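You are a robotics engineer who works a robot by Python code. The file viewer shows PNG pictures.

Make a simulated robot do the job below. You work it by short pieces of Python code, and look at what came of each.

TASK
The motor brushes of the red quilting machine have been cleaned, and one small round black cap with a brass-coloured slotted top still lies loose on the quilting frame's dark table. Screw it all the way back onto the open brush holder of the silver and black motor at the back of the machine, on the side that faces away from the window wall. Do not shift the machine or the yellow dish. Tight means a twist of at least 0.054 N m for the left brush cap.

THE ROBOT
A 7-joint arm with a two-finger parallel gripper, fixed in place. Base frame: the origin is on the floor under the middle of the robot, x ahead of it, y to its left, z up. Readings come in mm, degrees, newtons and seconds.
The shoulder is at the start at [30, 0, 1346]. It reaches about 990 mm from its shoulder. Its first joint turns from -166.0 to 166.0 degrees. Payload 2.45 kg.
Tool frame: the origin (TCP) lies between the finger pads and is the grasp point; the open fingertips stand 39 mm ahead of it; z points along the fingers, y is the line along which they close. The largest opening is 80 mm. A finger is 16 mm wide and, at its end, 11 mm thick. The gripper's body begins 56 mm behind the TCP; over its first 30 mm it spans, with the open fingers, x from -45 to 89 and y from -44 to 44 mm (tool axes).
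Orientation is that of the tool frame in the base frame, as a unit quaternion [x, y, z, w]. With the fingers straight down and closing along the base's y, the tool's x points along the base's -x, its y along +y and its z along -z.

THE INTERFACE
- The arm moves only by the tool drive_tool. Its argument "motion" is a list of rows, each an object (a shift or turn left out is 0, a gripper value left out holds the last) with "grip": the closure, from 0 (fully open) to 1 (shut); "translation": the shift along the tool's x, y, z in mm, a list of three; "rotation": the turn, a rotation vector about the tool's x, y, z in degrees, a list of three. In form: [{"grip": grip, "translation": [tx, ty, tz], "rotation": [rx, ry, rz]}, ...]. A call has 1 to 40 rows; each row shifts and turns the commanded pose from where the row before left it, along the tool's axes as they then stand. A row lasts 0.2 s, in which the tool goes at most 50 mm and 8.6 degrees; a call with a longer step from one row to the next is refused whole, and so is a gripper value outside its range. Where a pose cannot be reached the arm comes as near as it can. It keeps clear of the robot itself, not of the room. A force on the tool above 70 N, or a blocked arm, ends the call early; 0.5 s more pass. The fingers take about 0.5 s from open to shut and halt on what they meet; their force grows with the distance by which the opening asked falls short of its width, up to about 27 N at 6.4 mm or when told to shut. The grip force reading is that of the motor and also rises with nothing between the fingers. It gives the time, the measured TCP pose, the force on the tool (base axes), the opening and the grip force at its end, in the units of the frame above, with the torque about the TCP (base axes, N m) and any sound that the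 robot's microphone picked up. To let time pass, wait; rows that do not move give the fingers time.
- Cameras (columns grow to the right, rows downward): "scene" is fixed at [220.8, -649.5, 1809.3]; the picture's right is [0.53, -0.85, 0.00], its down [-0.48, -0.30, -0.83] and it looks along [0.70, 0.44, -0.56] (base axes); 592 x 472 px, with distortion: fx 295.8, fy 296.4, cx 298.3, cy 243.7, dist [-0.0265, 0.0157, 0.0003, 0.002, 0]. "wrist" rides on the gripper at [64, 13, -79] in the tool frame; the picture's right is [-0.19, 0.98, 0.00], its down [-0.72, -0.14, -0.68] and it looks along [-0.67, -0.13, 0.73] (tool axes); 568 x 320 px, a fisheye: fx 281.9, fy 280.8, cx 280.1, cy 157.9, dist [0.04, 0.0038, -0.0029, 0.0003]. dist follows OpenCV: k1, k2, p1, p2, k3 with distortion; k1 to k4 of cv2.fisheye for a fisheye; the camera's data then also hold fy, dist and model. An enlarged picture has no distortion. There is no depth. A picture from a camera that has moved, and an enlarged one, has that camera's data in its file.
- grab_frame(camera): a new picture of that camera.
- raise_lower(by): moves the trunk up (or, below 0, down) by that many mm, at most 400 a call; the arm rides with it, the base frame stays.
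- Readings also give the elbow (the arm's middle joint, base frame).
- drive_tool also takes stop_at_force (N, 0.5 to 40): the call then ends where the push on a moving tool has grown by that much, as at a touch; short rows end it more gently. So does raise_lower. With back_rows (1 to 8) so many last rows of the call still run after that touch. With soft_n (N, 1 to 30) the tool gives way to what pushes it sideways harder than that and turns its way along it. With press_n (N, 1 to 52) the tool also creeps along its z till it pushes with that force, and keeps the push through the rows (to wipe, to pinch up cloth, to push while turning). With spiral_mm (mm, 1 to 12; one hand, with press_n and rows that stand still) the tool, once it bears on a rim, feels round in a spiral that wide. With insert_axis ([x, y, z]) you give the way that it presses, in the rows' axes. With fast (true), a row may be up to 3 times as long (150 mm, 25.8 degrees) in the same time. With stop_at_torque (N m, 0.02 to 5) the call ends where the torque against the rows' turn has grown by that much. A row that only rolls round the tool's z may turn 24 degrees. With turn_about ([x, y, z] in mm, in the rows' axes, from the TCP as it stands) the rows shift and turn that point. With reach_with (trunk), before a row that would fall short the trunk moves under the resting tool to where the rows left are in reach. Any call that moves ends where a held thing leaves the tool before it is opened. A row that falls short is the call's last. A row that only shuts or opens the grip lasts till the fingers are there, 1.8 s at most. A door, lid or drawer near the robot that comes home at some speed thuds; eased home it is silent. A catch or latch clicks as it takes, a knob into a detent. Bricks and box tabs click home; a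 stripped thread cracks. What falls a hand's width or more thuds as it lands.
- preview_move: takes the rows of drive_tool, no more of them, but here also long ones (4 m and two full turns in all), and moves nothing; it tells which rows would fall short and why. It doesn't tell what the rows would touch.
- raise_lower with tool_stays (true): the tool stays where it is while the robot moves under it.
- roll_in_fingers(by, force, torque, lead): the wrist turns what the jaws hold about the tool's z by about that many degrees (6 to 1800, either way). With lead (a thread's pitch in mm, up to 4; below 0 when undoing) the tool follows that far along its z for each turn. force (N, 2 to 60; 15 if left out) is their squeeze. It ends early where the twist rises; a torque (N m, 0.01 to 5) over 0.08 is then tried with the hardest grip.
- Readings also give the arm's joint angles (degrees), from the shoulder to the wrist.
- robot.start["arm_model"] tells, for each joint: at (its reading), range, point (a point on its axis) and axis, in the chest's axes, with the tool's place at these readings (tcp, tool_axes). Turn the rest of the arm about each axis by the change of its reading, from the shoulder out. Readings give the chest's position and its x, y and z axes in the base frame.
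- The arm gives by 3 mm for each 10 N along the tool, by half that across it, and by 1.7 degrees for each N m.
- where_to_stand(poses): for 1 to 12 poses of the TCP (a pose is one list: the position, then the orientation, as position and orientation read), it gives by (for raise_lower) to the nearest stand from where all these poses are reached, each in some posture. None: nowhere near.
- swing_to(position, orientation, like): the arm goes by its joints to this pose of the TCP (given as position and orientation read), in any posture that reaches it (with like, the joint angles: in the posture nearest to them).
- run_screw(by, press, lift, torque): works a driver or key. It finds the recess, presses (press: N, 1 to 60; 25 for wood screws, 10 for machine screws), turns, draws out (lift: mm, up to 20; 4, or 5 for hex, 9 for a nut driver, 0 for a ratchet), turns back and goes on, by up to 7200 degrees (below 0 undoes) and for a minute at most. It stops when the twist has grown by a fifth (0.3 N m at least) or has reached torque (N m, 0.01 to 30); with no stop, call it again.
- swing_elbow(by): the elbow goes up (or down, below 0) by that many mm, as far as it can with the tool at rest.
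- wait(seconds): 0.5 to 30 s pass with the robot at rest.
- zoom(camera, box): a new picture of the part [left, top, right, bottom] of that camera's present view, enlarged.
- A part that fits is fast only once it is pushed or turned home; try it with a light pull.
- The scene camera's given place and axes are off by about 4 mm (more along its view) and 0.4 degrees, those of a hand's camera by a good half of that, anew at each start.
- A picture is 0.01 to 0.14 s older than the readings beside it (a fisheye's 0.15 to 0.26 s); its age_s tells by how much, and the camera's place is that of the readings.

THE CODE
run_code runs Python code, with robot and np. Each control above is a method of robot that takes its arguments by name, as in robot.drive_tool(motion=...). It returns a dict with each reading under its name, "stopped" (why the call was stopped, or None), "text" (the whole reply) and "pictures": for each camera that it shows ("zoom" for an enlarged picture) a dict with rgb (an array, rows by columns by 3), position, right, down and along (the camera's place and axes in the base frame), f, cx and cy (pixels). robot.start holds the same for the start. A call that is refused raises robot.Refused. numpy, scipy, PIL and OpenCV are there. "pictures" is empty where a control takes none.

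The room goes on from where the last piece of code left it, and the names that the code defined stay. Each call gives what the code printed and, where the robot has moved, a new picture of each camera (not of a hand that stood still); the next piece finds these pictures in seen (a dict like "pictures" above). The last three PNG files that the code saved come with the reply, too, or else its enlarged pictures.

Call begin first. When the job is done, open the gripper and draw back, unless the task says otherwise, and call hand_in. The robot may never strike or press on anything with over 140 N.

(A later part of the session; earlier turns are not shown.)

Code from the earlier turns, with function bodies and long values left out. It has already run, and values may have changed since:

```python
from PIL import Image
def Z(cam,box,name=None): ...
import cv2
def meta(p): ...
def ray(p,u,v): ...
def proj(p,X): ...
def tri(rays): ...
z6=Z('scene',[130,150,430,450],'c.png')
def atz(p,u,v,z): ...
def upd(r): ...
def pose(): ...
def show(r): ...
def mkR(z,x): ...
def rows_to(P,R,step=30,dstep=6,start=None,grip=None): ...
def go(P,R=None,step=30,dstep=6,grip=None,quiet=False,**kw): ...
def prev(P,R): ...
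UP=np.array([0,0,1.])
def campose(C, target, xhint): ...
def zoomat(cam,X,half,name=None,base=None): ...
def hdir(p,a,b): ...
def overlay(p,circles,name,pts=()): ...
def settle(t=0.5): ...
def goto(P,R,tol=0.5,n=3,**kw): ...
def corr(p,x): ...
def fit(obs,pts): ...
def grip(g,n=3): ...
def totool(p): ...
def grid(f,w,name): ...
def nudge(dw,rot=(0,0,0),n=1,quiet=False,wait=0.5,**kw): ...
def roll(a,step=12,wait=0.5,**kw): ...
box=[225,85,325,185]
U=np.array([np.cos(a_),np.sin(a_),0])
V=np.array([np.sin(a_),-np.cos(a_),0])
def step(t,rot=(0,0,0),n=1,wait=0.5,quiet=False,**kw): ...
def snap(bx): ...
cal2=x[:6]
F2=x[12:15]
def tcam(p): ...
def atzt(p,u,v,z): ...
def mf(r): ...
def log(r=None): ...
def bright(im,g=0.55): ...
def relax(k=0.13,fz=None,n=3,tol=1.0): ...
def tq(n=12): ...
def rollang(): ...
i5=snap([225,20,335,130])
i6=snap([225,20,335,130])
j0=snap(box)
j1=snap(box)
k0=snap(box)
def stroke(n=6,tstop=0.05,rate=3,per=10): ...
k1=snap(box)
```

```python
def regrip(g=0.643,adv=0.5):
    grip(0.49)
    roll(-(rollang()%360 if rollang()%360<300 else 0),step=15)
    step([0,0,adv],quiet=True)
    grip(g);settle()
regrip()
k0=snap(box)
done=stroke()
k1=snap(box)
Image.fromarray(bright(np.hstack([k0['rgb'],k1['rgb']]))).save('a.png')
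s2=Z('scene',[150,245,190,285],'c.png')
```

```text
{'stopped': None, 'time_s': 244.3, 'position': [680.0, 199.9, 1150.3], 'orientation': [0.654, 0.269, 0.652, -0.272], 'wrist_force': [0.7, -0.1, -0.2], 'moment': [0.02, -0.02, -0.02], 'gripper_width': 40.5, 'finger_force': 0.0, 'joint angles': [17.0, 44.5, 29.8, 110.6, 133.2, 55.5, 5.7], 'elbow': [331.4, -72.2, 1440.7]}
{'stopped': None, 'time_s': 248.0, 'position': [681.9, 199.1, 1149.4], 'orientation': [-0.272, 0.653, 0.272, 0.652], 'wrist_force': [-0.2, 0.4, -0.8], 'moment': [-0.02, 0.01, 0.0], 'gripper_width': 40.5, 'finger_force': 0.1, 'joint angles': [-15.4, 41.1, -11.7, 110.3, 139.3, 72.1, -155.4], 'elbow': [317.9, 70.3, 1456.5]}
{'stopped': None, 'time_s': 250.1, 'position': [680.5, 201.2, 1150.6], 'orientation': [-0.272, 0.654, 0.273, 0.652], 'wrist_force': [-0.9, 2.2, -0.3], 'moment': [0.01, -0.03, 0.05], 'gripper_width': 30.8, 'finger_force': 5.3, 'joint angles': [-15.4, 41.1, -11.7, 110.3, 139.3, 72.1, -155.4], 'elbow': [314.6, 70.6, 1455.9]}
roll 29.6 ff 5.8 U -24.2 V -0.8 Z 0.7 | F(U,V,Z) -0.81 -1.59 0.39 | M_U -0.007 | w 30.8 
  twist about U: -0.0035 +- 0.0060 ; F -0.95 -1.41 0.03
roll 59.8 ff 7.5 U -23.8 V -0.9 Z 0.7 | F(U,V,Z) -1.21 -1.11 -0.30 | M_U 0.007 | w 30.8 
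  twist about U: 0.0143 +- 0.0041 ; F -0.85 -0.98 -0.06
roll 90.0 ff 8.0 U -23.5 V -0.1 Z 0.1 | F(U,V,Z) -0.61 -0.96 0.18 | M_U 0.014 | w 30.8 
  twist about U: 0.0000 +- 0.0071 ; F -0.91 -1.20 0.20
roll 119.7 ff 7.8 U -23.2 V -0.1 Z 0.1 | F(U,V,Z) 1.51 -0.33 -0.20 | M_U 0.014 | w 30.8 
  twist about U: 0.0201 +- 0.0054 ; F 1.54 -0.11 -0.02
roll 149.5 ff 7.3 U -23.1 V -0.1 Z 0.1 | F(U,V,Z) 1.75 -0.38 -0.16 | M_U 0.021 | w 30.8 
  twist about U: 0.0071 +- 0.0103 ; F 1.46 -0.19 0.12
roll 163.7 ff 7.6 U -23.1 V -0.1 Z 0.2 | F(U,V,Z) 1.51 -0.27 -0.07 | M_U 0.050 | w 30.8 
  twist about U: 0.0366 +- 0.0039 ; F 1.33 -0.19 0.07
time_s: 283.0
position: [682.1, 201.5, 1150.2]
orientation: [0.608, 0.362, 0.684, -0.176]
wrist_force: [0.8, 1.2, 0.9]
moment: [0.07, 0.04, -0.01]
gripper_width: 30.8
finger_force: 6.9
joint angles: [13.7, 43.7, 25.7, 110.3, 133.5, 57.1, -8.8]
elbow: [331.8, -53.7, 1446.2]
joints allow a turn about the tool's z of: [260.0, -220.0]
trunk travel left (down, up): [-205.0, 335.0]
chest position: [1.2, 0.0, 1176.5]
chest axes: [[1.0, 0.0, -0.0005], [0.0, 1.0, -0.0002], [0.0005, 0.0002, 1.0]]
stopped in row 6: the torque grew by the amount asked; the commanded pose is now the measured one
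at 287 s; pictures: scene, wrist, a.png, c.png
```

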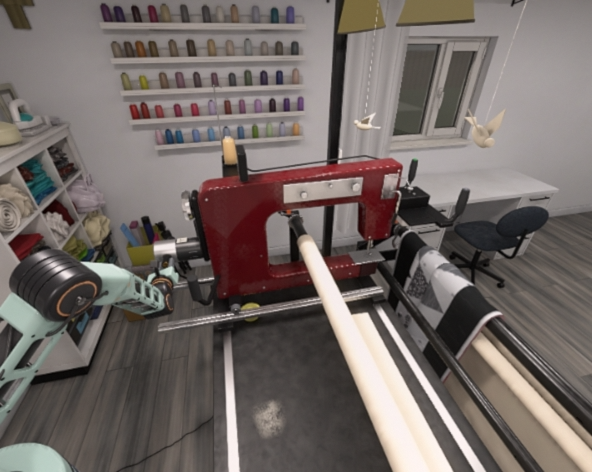

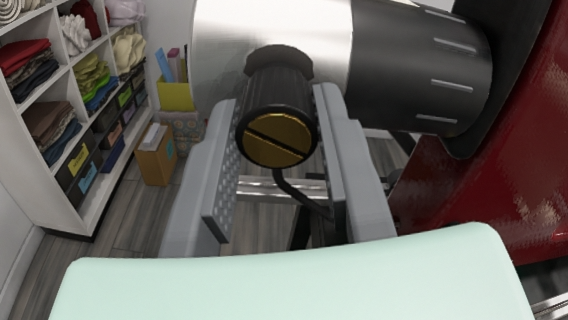

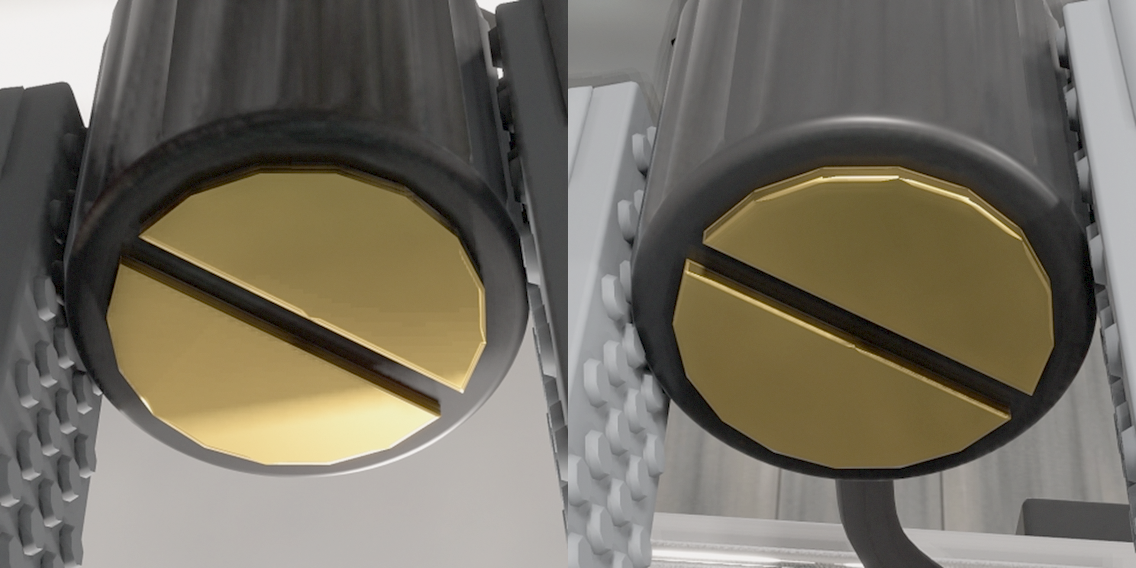

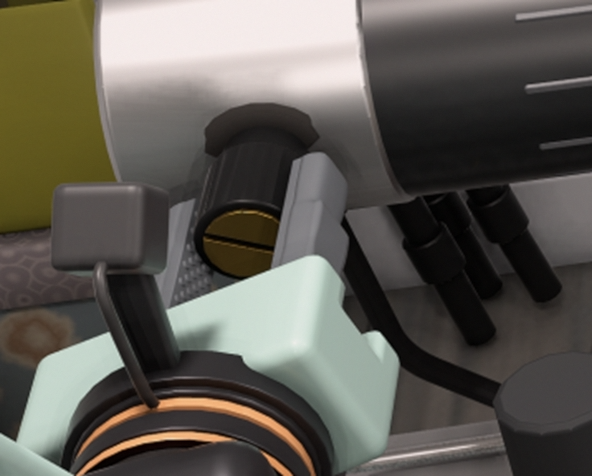

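```python
tq(16)
for i in range(4):
    r0=upd(robot.drive_tool(motion=[{'rotation':[0,0,0.5]}]*2+[{}]))
    print('roll %.1f'%rollang(),end=' ');m=tq(16)
    if m<-0.065: break
k2=snap(box)
Image.fromarray(bright(np.hstack([k1['rgb'],k2['rgb']]))).save('a.png')
n1=Z('scene',[130,150,430,450])
def shift(a,b,reg):
    l,t,r_,b_=reg
    A=cv2.cvtColor(a['rgb'],cv2.COLOR_RGB2GRAY)[t:b_,l:r_].astype(np.float32);B=cv2.cvtColor(b['rgb'],cv2.COLOR_RGB2GRAY)[t:b_,l:r_].astype(np.float32)
    w=np.eye(2,3,dtype=np.float32)
    cc,w=cv2.findTransformECC(A,B,w,cv2.MOTION_TRANSLATION);return w[:,2],round(cc,3)
print('machine',shift(z6,n1,(290,30,440,95)),'machine2',shift(z6,n1,(430,30,500,180)),'desk',shift(z6,n1,(520,20,590,160)),'dish',shift(z6,n1,(230,235,275,275)),'track',shift(z6,n1,(430,230,520,330)))
```

```text
twist about U: 0.0234 +- 0.0052 ; F 1.32 -0.27 -0.02
roll 164.3   twist about U: -0.0340 +- 0.0050 ; F -0.79 -1.36 -0.02
roll 165.4   twist about U: -0.0049 +- 0.0059 ; F 1.24 -0.51 -0.01
roll 166.4   twist about U: 0.0106 +- 0.0038 ; F 1.40 -0.45 0.01
roll 167.4   twist about U: -0.0097 +- 0.0053 ; F 1.51 -0.16 -0.02
machine (array([0.18, 0.27], dtype=float32), 0.991) machine2 (array([0.21, 0.19], dtype=float32), 0.979) desk (array([0.32, 0.2 ], dtype=float32), 0.996) dish (array([0.25, 0.39], dtype=float32), 0.992) track (array([0.05, 0.14], dtype=float32), 0.999)
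at 331 s; pictures: scene, wrist, a.png
```

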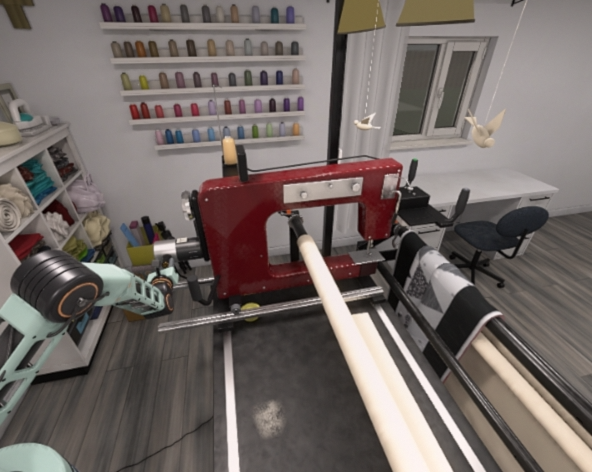

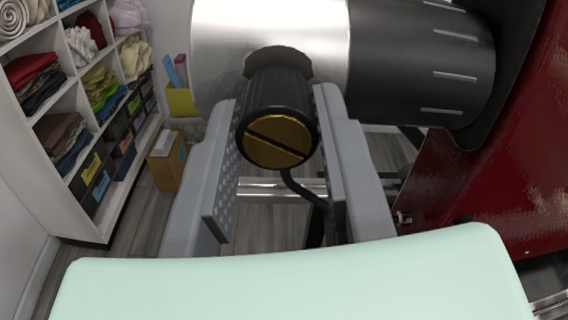

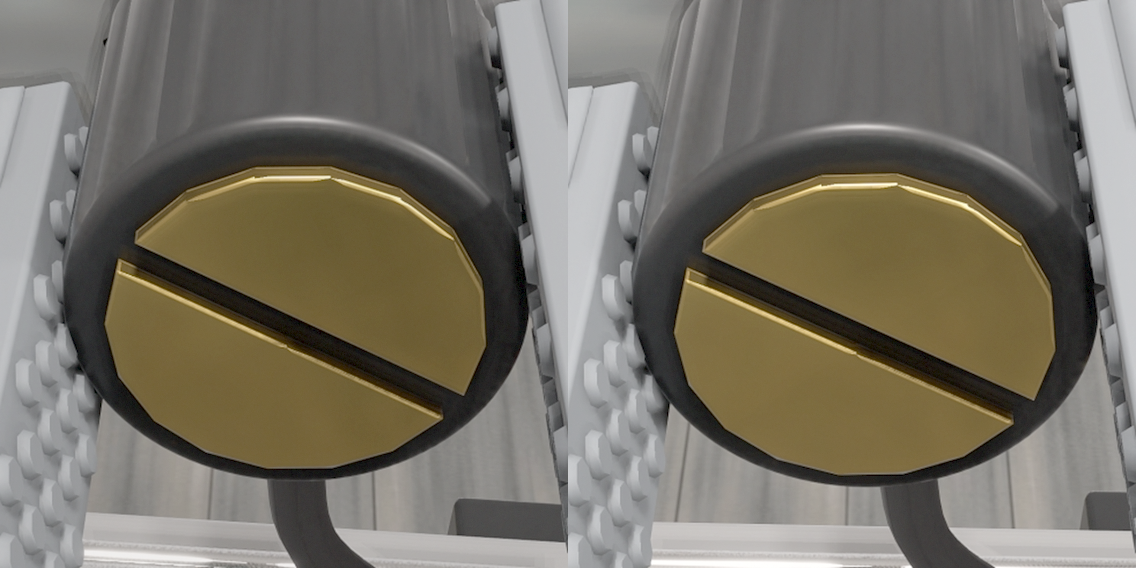

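```python
from scipy import ndimage as ndi
def slot(p,dbg=None):
    q=tcam(p);g=np.arange(-16,16,0.1);X,Y=np.meshgrid(g,g)
    Pn=np.stack([X,Y,np.full_like(X,-1.)],-1)-q['position']
    z=Pn@q['along'];u=q['cx']+q['f']*(Pn@q['right'])/z;v=q['cy']+q['f']*(Pn@q['down'])/z
    im=cv2.remap(p['rgb'],u.astype(np.float32),v.astype(np.float32),cv2.INTER_LINEAR).astype(float)
    m=ndi.gaussian_filter(im[...,0]-im[...,2],1);m=m>0.45*np.percentile(m,85)
    m=ndi.binary_opening(m,iterations=2)
    lab,n=ndi.label(m);s=ndi.sum(m,lab,range(1,n+1));idx=np.argsort(s)[-2:]+1
    c=[np.array([X[ndi.binary_fill_holes(lab==i)].mean(),Y[ndi.binary_fill_holes(lab==i)].mean()]) for i in idx]
    d=c[1]-c[0]
    return round(float(np.degrees(np.arctan2(d[1],d[0]))%180),2),(c[0]+c[1])/2,s[idx-1]
for k in (j0,j1,k0,k1,k2): print(slot(k))
print('abs',rollang()+slot(k2)[0])
grip(0.49);settle();k=snap(box);print('open',slot(k),rollang()+slot(k)[0])
roll(-120,step=15);k=snap(box);print('back',slot(k),rollang()+slot(k)[0]);log()
```

```text
(42.99, array([ 1.92, -0.17]), array([21533., 22180.]))
(44.67, array([-0.33,  0.61]), array([20936., 21047.]))
(43.32, array([-0.17,  0.05]), array([21027., 21045.]))
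(41.21, array([-0.06, -0.13]), array([22083., 22902.]))
(40.43, array([-0.64, -0.17]), array([22271., 23091.]))
abs 207.82780259374064
{'stopped': None, 'time_s': 331.8, 'position': [681.8, 200.5, 1150.4], 'orientation': [0.62, 0.342, 0.678, -0.198], 'wrist_force': [-0.1, -0.2, 0.3], 'moment': [-0.01, -0.03, -0.01], 'gripper_width': 40.4, 'finger_force': 0.0, 'joint angles': [14.4, 43.9, 26.5, 110.2, 133.3, 56.7, -5.5], 'elbow': [334.2, -59.6, 1446.4]}
open (40.46, array([-0.33, -0.55]), array([22104., 22856.])) 207.85780259374064
{'stopped': None, 'time_s': 335.0, 'position': [682.3, 200.7, 1149.7], 'orientation': [0.014, 0.708, 0.511, 0.487], 'wrist_force': [-0.5, 0.6, -0.4], 'moment': [-0.01, 0.0, -0.05], 'gripper_width': 40.4, 'finger_force': 0.1, 'joint angles': [-7.2, 40.7, -1.3, 110.1, 137.3, 68.1, -112.6], 'elbow': [323.2, 38.7, 1456.8]}
back (170.63, array([ 0.45, -0.56]), array([16090., 20624.])) 218.14025159108306
U -23.5 V 0.6 Z -0.3 | F(U,V,Z) 0.32 -0.18 0.36 | M_U -0.007 | w 40.4
at 335 s; pictures: scene, wrist, 489_zoom.png, 492_zoom.png
```

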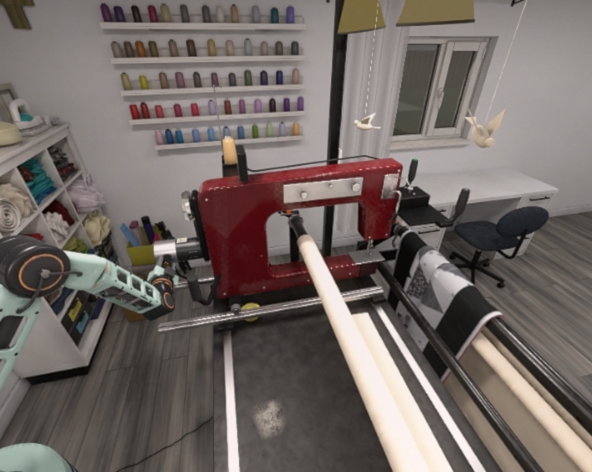

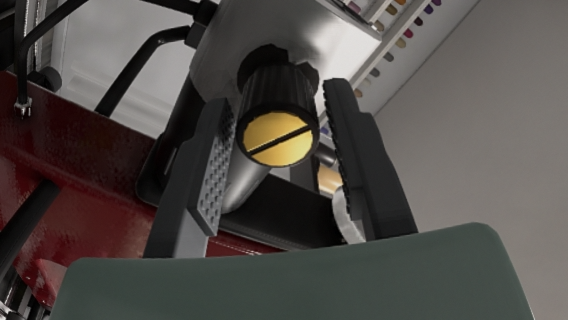

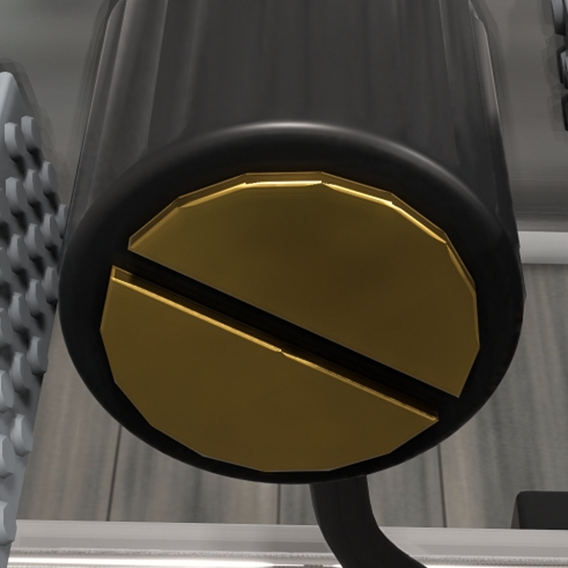

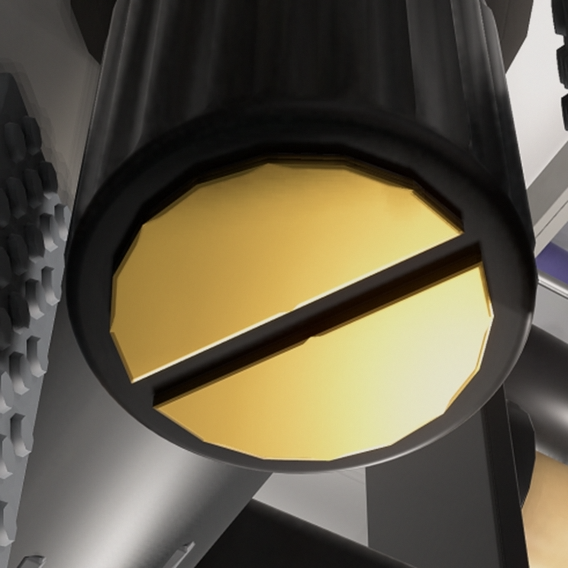

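```python
def slot(p):
    q=tcam(p);g=np.arange(-16,16,0.1);X,Y=np.meshgrid(g,g)
    Pn=np.stack([X,Y,np.full_like(X,-1.)],-1)-q['position']
    z=Pn@q['along'];u=q['cx']+q['f']*(Pn@q['right'])/z;v=q['cy']+q['f']*(Pn@q['down'])/z
    im=cv2.remap(p['rgb'],u.astype(np.float32),v.astype(np.float32),cv2.INTER_LINEAR).astype(float)
    m=((ndi.gaussian_filter(im[...,0]-im[...,2],1)>32)|(im[...,0]>150))&(np.hypot(X,Y)<14)
    m=ndi.binary_opening(m,iterations=2)
    lab,n=ndi.label(m);s=ndi.sum(m,lab,range(1,n+1));idx=np.argsort(s)[-2:]+1
    c=[np.array([X[ndi.binary_fill_holes(lab==i)].mean(),Y[ndi.binary_fill_holes(lab==i)].mean()]) for i in idx]
    d=c[1]-c[0]
    return round(float(np.degrees(np.arctan2(d[1],d[0]))%180),2),(c[0]+c[1])/2,s[idx-1]
def look():
    k=snap(box);s=slot(k);print('  roll %.1f slot %.1f abs %.1f'%(rollang(),s[0],(rollang()+s[0])%180),s[1],s[2]);return k
print(slot(k2),slot(k))
grip(0.662);settle();k3=look();tq(8)
r0=upd(robot.drive_tool(motion=[{'rotation':[0,0,1.],'translation':[0,0,1/360.]}]*30,stop_at_torque=0.07));print(r0['text'])
k4=look();tq(12)
Image.fromarray(bright(np.hstack([k3['rgb'],k4['rgb']]))).save('a.png')
```

```text
(40.35, array([-0.65, -0.17]), array([21675., 22622.])) (161.84, array([0.43, 0.43]), array([21582., 22097.]))
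{'stopped': None, 'time_s': 336.4, 'position': [682.1, 201.2, 1150.6], 'orientation': [0.012, 0.707, 0.512, 0.487], 'wrist_force': [1.4, 1.5, -0.6], 'moment': [-0.02, 0.02, -0.02], 'gripper_width': 30.6, 'finger_force': 13.2, 'joint angles': [-7.2, 40.7, -1.2, 110.0, 137.2, 68.1, -112.5], 'elbow': [323.2, 38.7, 1456.8]}
  roll 47.4 slot 161.7 abs 29.1 [-0.47 -0.1 ] [22101. 22737.]
  twist about U: -0.0106 +- 0.0071 ; F 1.65 -0.27 0.10
time_s: 342.7
position: [682.1, 201.2, 1150.6]
orientation: [0.03, 0.707, 0.524, 0.474]
wrist_force: [1.6, 0.8, 1.4]
moment: [0.09, 0.04, 0.01]
gripper_width: 30.6
finger_force: 13.2
joint angles: [-6.8, 40.7, -0.6, 110.1, 137.1, 67.8, -109.9]
elbow: [322.7, 35.5, 1458.9]
joints allow a turn about the tool's z of: [360.0, -100.0]
trunk travel left (down, up): [-205.0, 335.0]
chest position: [1.2, 0.0, 1176.5]
chest axes: [[1.0, 0.0, -0.0006], [0.0, 1.0, -0.0002], [0.0006, 0.0002, 1.0]]
stopped in row 4: the torque grew by the amount asked; the commanded pose is now the measured one
  roll 50.3 slot 161.8 abs 32.1 [-0.48 -0.13] [22093. 22510.]
  twist about U: 0.0666 +- 0.0044 ; F 1.41 -0.14 0.00
at 349 s; pictures: scene, wrist, a.png
```

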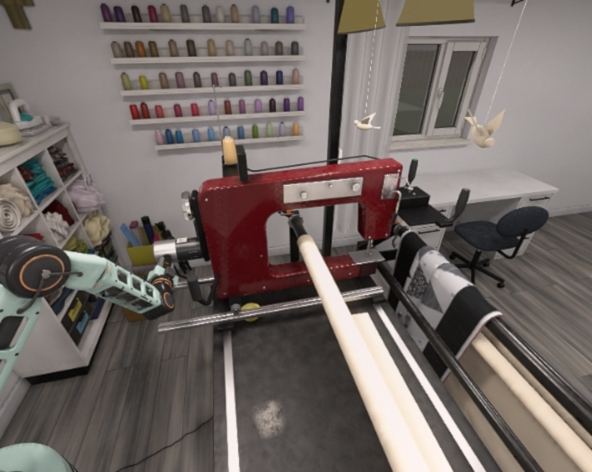

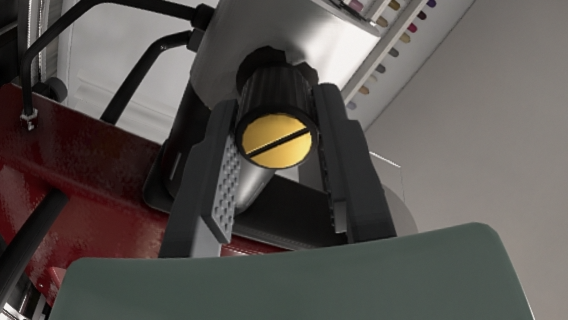

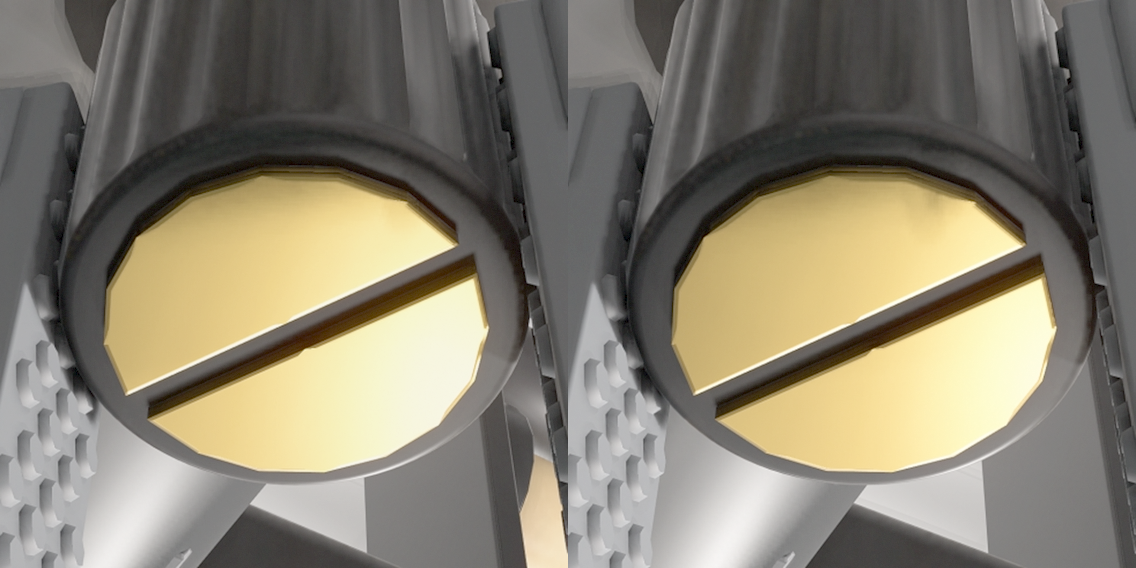

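```python
for i in range(6):
    r0=upd(robot.drive_tool(motion=[{'rotation':[0,0,0.2]}]*4+[{}]))
    if r0['stopped'] or 'sound' in r0['text']: print(r0['text'])
    print('first %.3f'%(np.array(r0['moment'])@U),end='');m=tq(12);k5=look()
    if m<-0.08: break
Image.fromarray(bright(np.hstack([k4['rgb'],k5['rgb']]))).save('a.png')
```

```text
first -0.071  twist about U: -0.0683 +- 0.0054 ; F 1.30 -0.11 -0.01
  roll 50.5 slot 161.7 abs 32.3 [-0.49 -0.14] [21987. 22391.]
first -0.113  twist about U: -0.0748 +- 0.0089 ; F 2.85 0.83 -0.08
  roll 51.5 slot 161.8 abs 33.3 [-0.5  -0.16] [21992. 22306.]
first -0.064  twist about U: -0.0647 +- 0.0062 ; F 1.31 -0.11 -0.10
  roll 52.3 slot 161.8 abs 34.1 [-0.52 -0.17] [21910. 22151.]
first -0.085  twist about U: -0.0718 +- 0.0053 ; F 1.43 -0.14 -0.04
  roll 53.0 slot 161.7 abs 34.8 [-0.52 -0.17] [21902. 22132.]
first -0.078  twist about U: -0.0754 +- 0.0081 ; F 1.53 -0.03 -0.06
  roll 53.7 slot 161.8 abs 35.5 [-0.52 -0.18] [21904. 22088.]
first -0.078  twist about U: -0.0577 +- 0.0067 ; F 1.33 -0.11 -0.06
  roll 54.6 slot 161.6 abs 36.3 [-0.52 -0.18] [21871. 22033.]
at 393 s; pictures: scene, wrist, a.png
```

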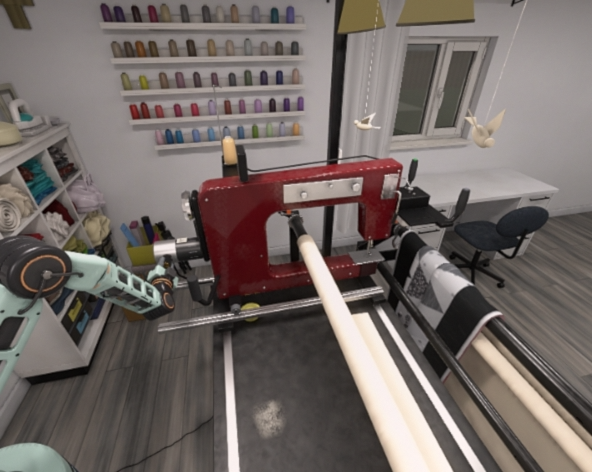

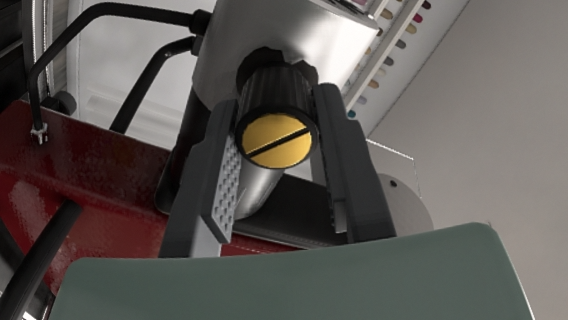

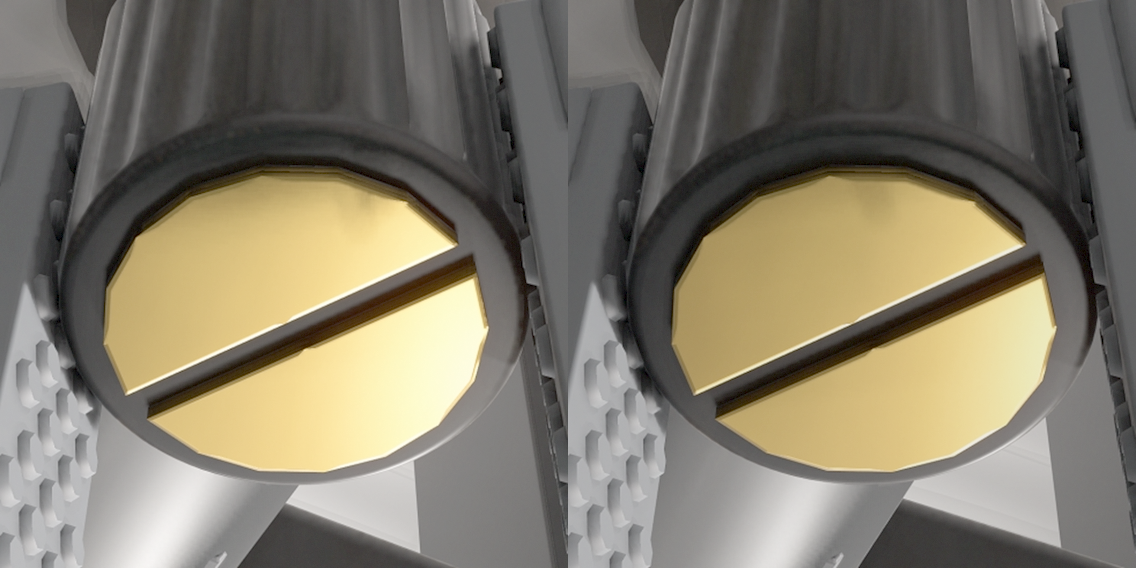

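```python
for i in range(6):
    r0=upd(robot.drive_tool(motion=[{'rotation':[0,0,0.5],'translation':[0,0,0.5/360]}]*5+[{'rotation':[0,0,0.2]}]*2+[{}],stop_at_torque=0.06))
    if r0['stopped'] or 'sound' in r0['text']: print(r0['text'])
    print('first %.3f'%(np.array(r0['moment'])@U),end='');m=tq(16);k6=look()
    if m<-0.095 or r0['stopped']: break
Image.fromarray(bright(np.hstack([k5['rgb'],k6['rgb']]))).save('a.png')
```

```text
first -0.120  twist about U: -0.0713 +- 0.0040 ; F 1.15 -0.41 -0.07
  roll 57.8 slot 161.8 abs 39.6 [-0.56 -0.21] [22024. 22073.]
first -0.049  twist about U: -0.0812 +- 0.0046 ; F 1.30 -0.07 -0.01
  roll 60.4 slot 161.8 abs 42.1 [-0.57 -0.19] [21924. 21977.]
first -0.106  twist about U: -0.0886 +- 0.0038 ; F 1.01 2.22 -0.06
  roll 63.2 slot 161.8 abs 45.0 [-0.55 -0.2 ] [22082. 22171.]
time_s: 424.2
position: [681.5, 202.3, 1151.1]
orientation: [0.114, 0.699, 0.575, 0.41]
wrist_force: [0.9, 0.8, 0.5]
moment: [-0.01, -0.02, -0.01]
gripper_width: 30.6
finger_force: 12.5
joint angles: [-4.5, 40.7, 2.3, 110.2, 136.7, 66.8, -98.0]
elbow: [325.0, 23.1, 1458.0]
joints allow a turn about the tool's z of: [360.0, -120.0]
trunk travel left (down, up): [-205.0, 335.0]
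chest position: [1.2, 0.0, 1176.5]
chest axes: [[1.0, 0.0, -0.0006], [0.0, 1.0, -0.0001], [0.0006, 0.0001, 1.0]]
stopped in row 3: the torque grew by the amount asked; the commanded pose is now the measured one
first -0.021  twist about U: 0.0230 +- 0.0054 ; F 1.27 0.06 0.06
  roll 63.5 slot 161.6 abs 45.1 [-0.52 -0.18] [22002. 22094.]
at 432 s; pictures: scene, wrist, a.png
```

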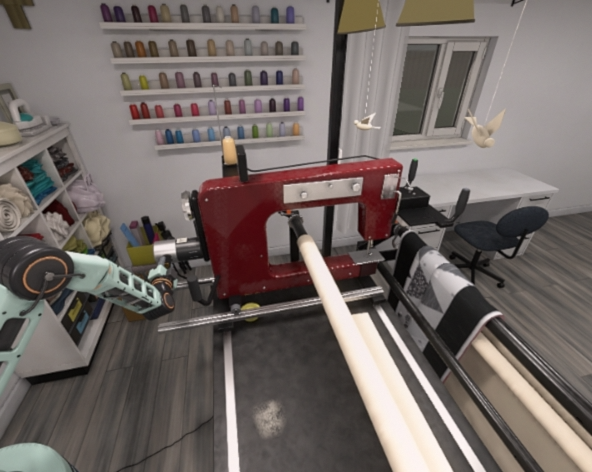

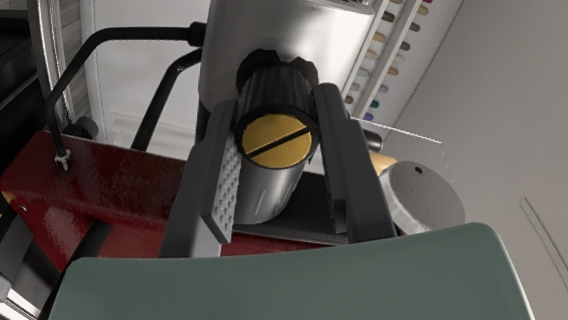

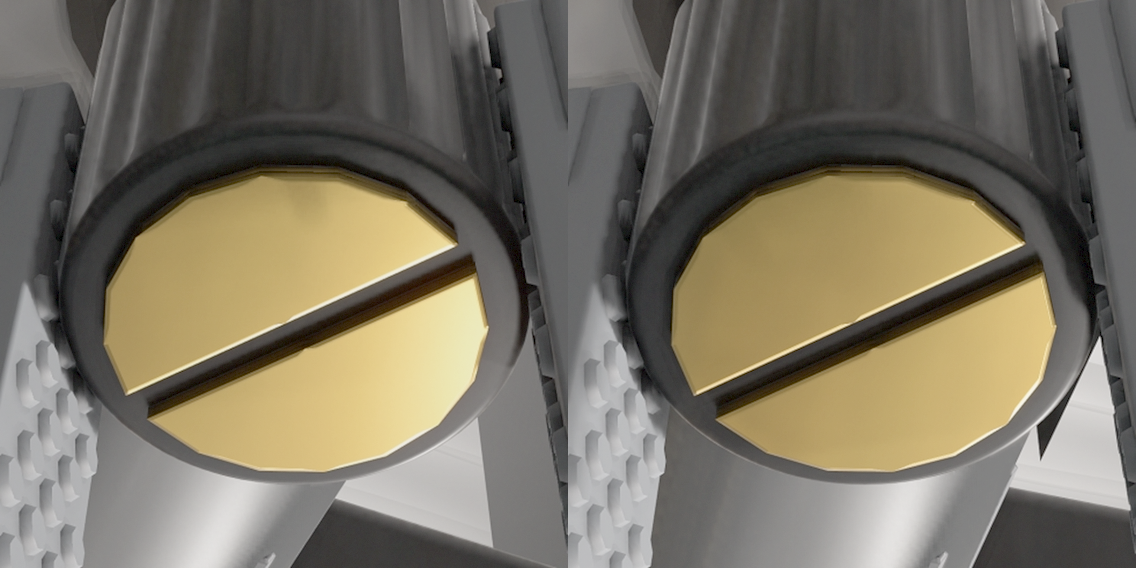

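```python
grip(0.45);settle();k7=look()
step([0,0,-75],n=8)
roll(180-rollang(),step=15)
e1=snap([225,20,335,130]);Image.fromarray(bright(e1['rgb'])).save('a.png')
s3=Z('scene',[150,235,200,285],'c.png');log()
```

```text
{'stopped': None, 'time_s': 433.8, 'position': [681.1, 200.7, 1150.3], 'orientation': [0.112, 0.699, 0.575, 0.411], 'wrist_force': [-0.4, 0.1, -0.1], 'moment': [0.0, 0.0, -0.02], 'gripper_width': 44.4, 'finger_force': 0.0, 'joint angles': [-4.5, 40.6, 2.3, 110.3, 136.7, 66.8, -98.0], 'elbow': [323.1, 24.9, 1459.8]}
  roll 63.5 slot 161.6 abs 45.1 [-0.82 -0.8 ] [21964. 22066.]
{'stopped': None, 'time_s': 437.0, 'position': [627.1, 148.7, 1149.7], 'orientation': [0.112, 0.699, 0.575, 0.411], 'wrist_force': [0.5, 0.8, 0.2], 'moment': [-0.02, 0.01, -0.02], 'gripper_width': 44.4, 'finger_force': 0.1, 'joint angles': [-0.3, 36.2, 0.2, 120.7, 132.7, 73.7, -99.7], 'elbow': [301.6, 1.8, 1480.1]}
{'stopped': None, 'time_s': 440.4, 'position': [630.1, 148.3, 1150.6], 'orientation': [0.653, 0.272, 0.653, -0.272], 'wrist_force': [-0.3, -0.6, 0.7], 'moment': [0.0, -0.02, 0.01], 'gripper_width': 44.4, 'finger_force': 0.0, 'joint angles': [17.8, 38.6, 21.9, 120.5, 129.9, 64.7, 8.1], 'elbow': [302.2, -74.6, 1469.8]}
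U -97.4 V 0.6 Z 0.6 | F(U,V,Z) -0.42 -0.10 0.24 | M_U -0.014 | w 44.4
at 440 s; pictures: scene, wrist, a.png, c.png
```

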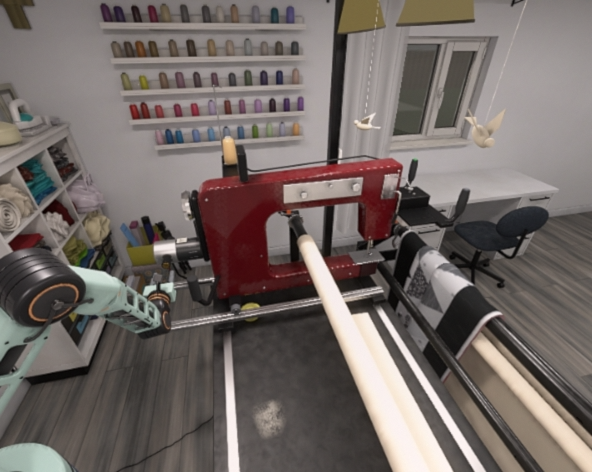

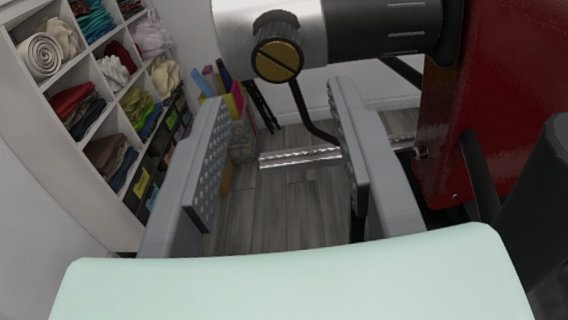

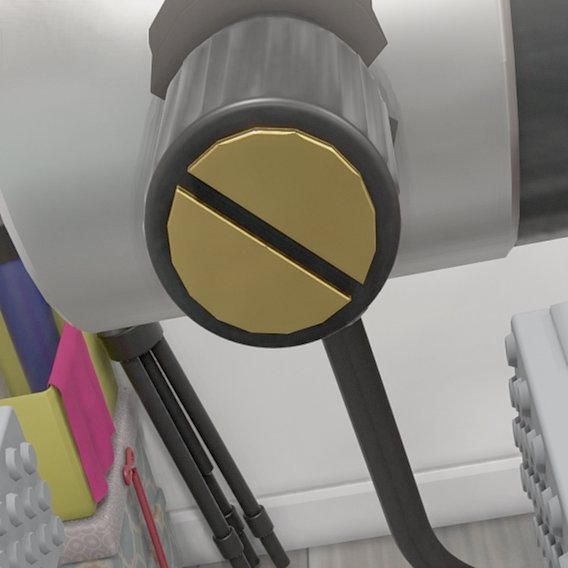

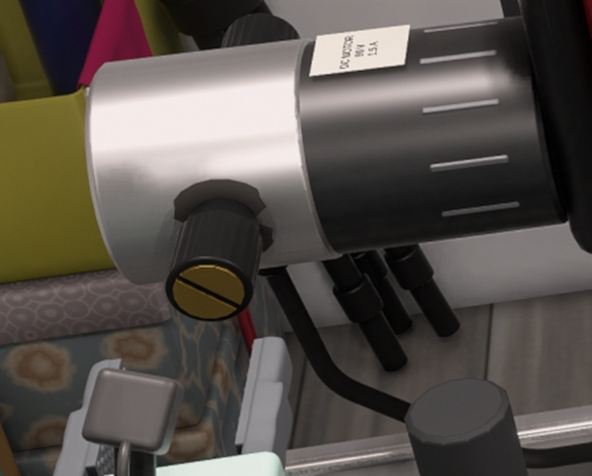

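```python
C=F2-U*10+UP*220-V*40
P,R=campose(C,F2+U*55,UP);print(P,(P-F2)@U,(P-F2)@V,R.as_matrix())
mid=F2-U*100+UP*150-V*30
go(mid,pose()[1],step=20,quiet=True)
prev(P,R)
go(P,R,step=15,dstep=4);settle()
e2=zoomat('wrist',F2+U*45,110);Image.fromarray(bright(e2['rgb'],0.7)).save('a.png')
e3=zoomat('wrist',F2+U*5,35);Image.fromarray(bright(e3['rgb'],0.6)).save('b.png')
```

```text
[ 701.62  247.05 1275.33] 22.983482735092867 -18.46730185519113 [[ 0.47  0.08  0.88]
 [ 0.11 -0.99  0.03]
 [ 0.88  0.08 -0.47]]
every row is in reach
{'stopped': None, 'time_s': 446.0, 'position': [701.4, 247.3, 1275.4], 'orientation': [0.856, 0.057, 0.514, 0.015], 'wrist_force': [-0.9, 0.0, -0.2], 'moment': [0.01, -0.06, 0.0], 'gripper_width': 44.4, 'finger_force': 0.1, 'joint angles': [-61.6, 32.6, -49.6, 96.4, 165.0, -2.6, 37.6], 'elbow': [170.2, 199.3, 1505.7]}
at 447 s; pictures: scene, wrist, a.png, b.png
```

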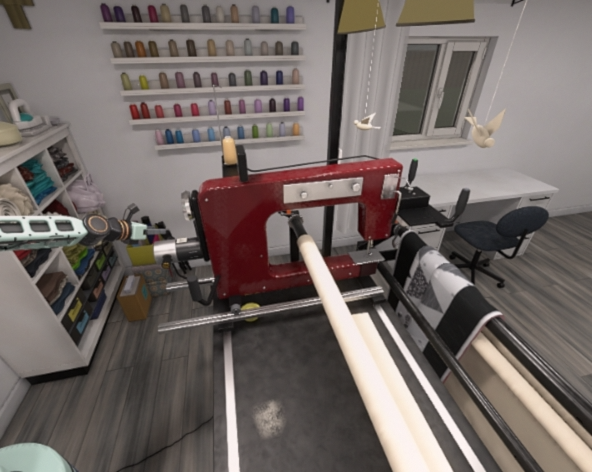

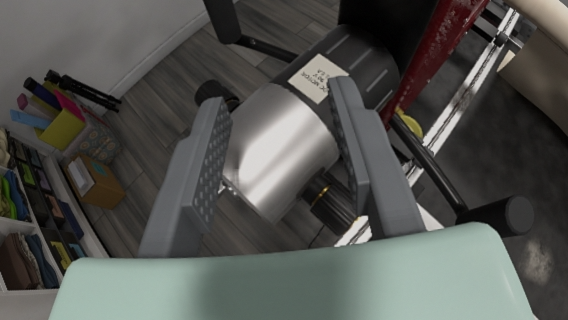

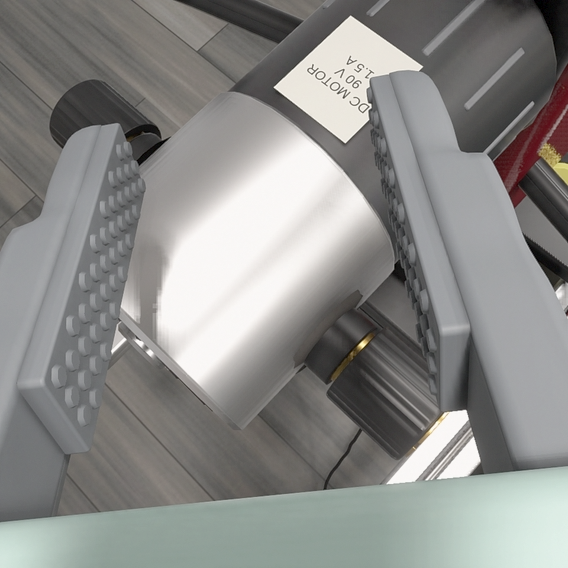

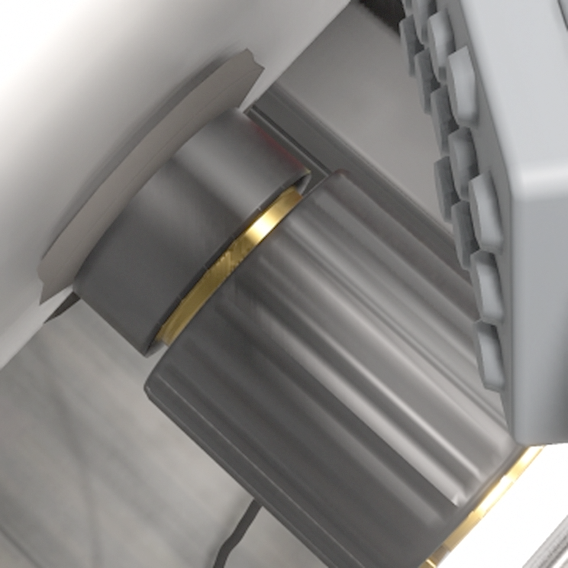

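```python
grip(0.0)
P,R=pose()
prev(P+U*120+UP*10,R)
e4=zoomat('wrist',F2+U*125,35);Image.fromarray(bright(e4['rgb'],0.6)).save('a.png')
```

```text
{'stopped': None, 'time_s': 447.9, 'position': [699.5, 245.4, 1274.9], 'orientation': [0.856, 0.057, 0.514, 0.015], 'wrist_force': [-0.4, -0.3, -0.5], 'moment': [0.01, 0.0, -0.02], 'gripper_width': 79.7, 'finger_force': 0.0, 'joint angles': [-61.7, 32.6, -49.8, 96.6, 165.0, -2.5, 37.7], 'elbow': [170.6, 196.9, 1506.5]}
every row is in reach
at 448 s; pictures: scene, wrist, a.png
```

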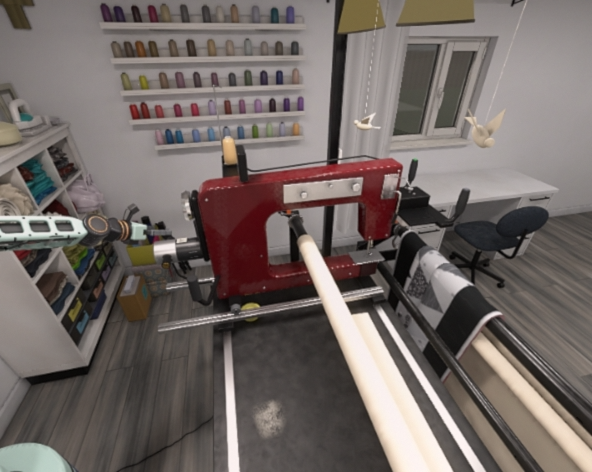

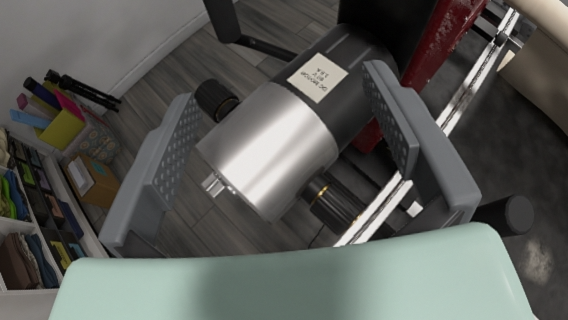

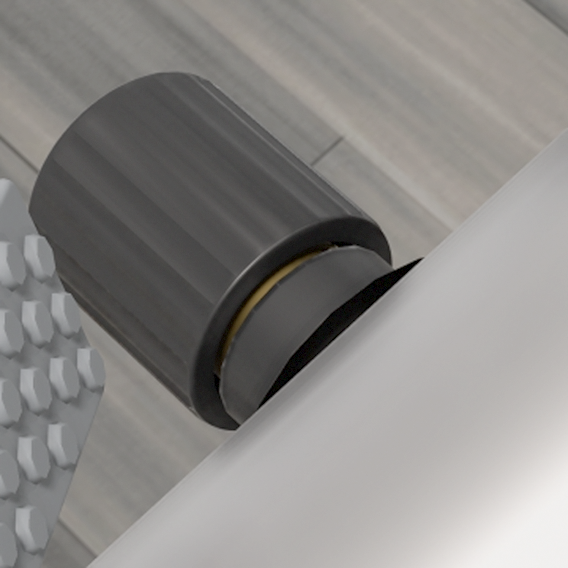

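```python
def cylU(p,uv,rad):
    o,d=ray(corr(p,cal2),*uv);o=o-F2
    op=o-U*(o@U);dp=d-U*(d@U)
    a=dp@dp;b=2*op@dp;c=op@op-rad**2;disc=b*b-4*a*c
    t=(-b-np.sqrt(max(disc,0)))/(2*a);return round(float((o+d*t)@U),1)
print('near boss',[cylU(e3,uv,12.5) for uv in [(222,250),(185,298),(262,207)]],'near mouth',[cylU(e3,uv,15.2) for uv in [(243,260),(195,318),(290,212)]])
print('far boss',[cylU(e4,uv,12.5) for uv in [(270,291),(240,330),(305,262)]],'far mouth',[cylU(e4,uv,15.2) for uv in [(250,266),(215,315),(295,232)]])
P,R=pose()
go(P+np.array([-150,-90,50.]),R,step=15)
settle(2.0)
n2=Z('scene',[130,150,430,450],'b.png')
print('machine',shift(z6,n2,(290,30,440,95)),'desk',shift(z6,n2,(520,20,590,160)),'dish',shift(z6,n2,(230,235,275,275)))
s4=Z('scene',[150,235,200,285],'c.png')
```

```text
near boss [8.4, 8.2, 8.4] near mouth [6.0, 5.9, 5.8]
far boss [119.6, 120.1, 119.3] far mouth [122.0, 122.1, 121.5]
{'stopped': None, 'time_s': 453.5, 'position': [601.7, 187.5, 1308.0], 'orientation': [0.855, 0.056, 0.515, 0.016], 'wrist_force': [-0.1, 0.4, -0.5], 'moment': [0.01, 0.01, 0.04], 'gripper_width': 79.7, 'finger_force': 0.1, 'joint angles': [12.4, 10.2, 41.2, 114.9, 80.8, -26.6, 101.4], 'elbow': [134.6, 3.9, 1573.5]}
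machine (array([0.25, 0.5 ], dtype=float32), 0.99) desk (array([0.44, 0.33], dtype=float32), 0.994) dish (array([0.29, 0.52], dtype=float32), 0.99)
at 456 s; pictures: scene, wrist, b.png, c.png
```

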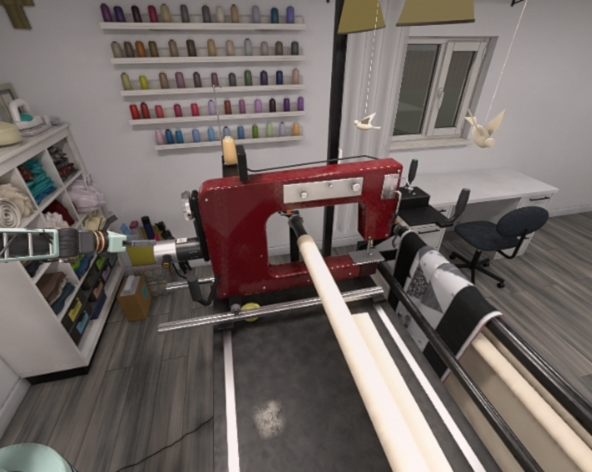

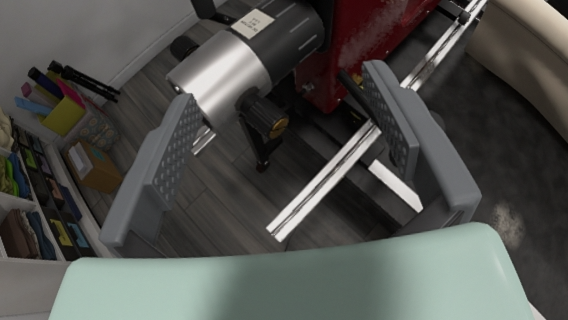

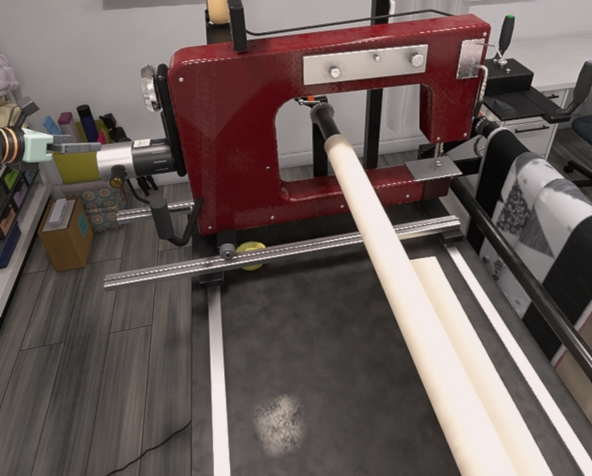

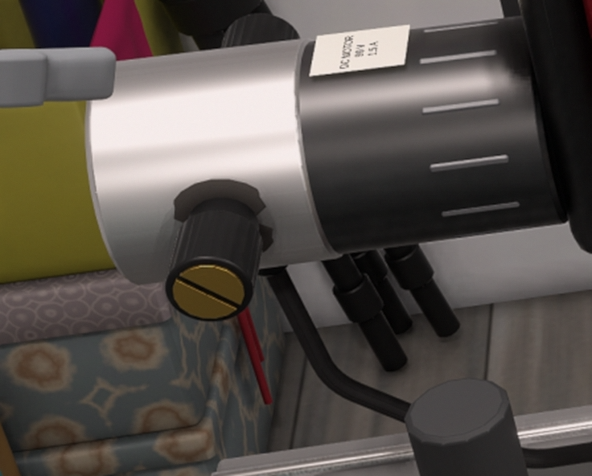

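Request:
hand_in()

```text
Handed in.
```

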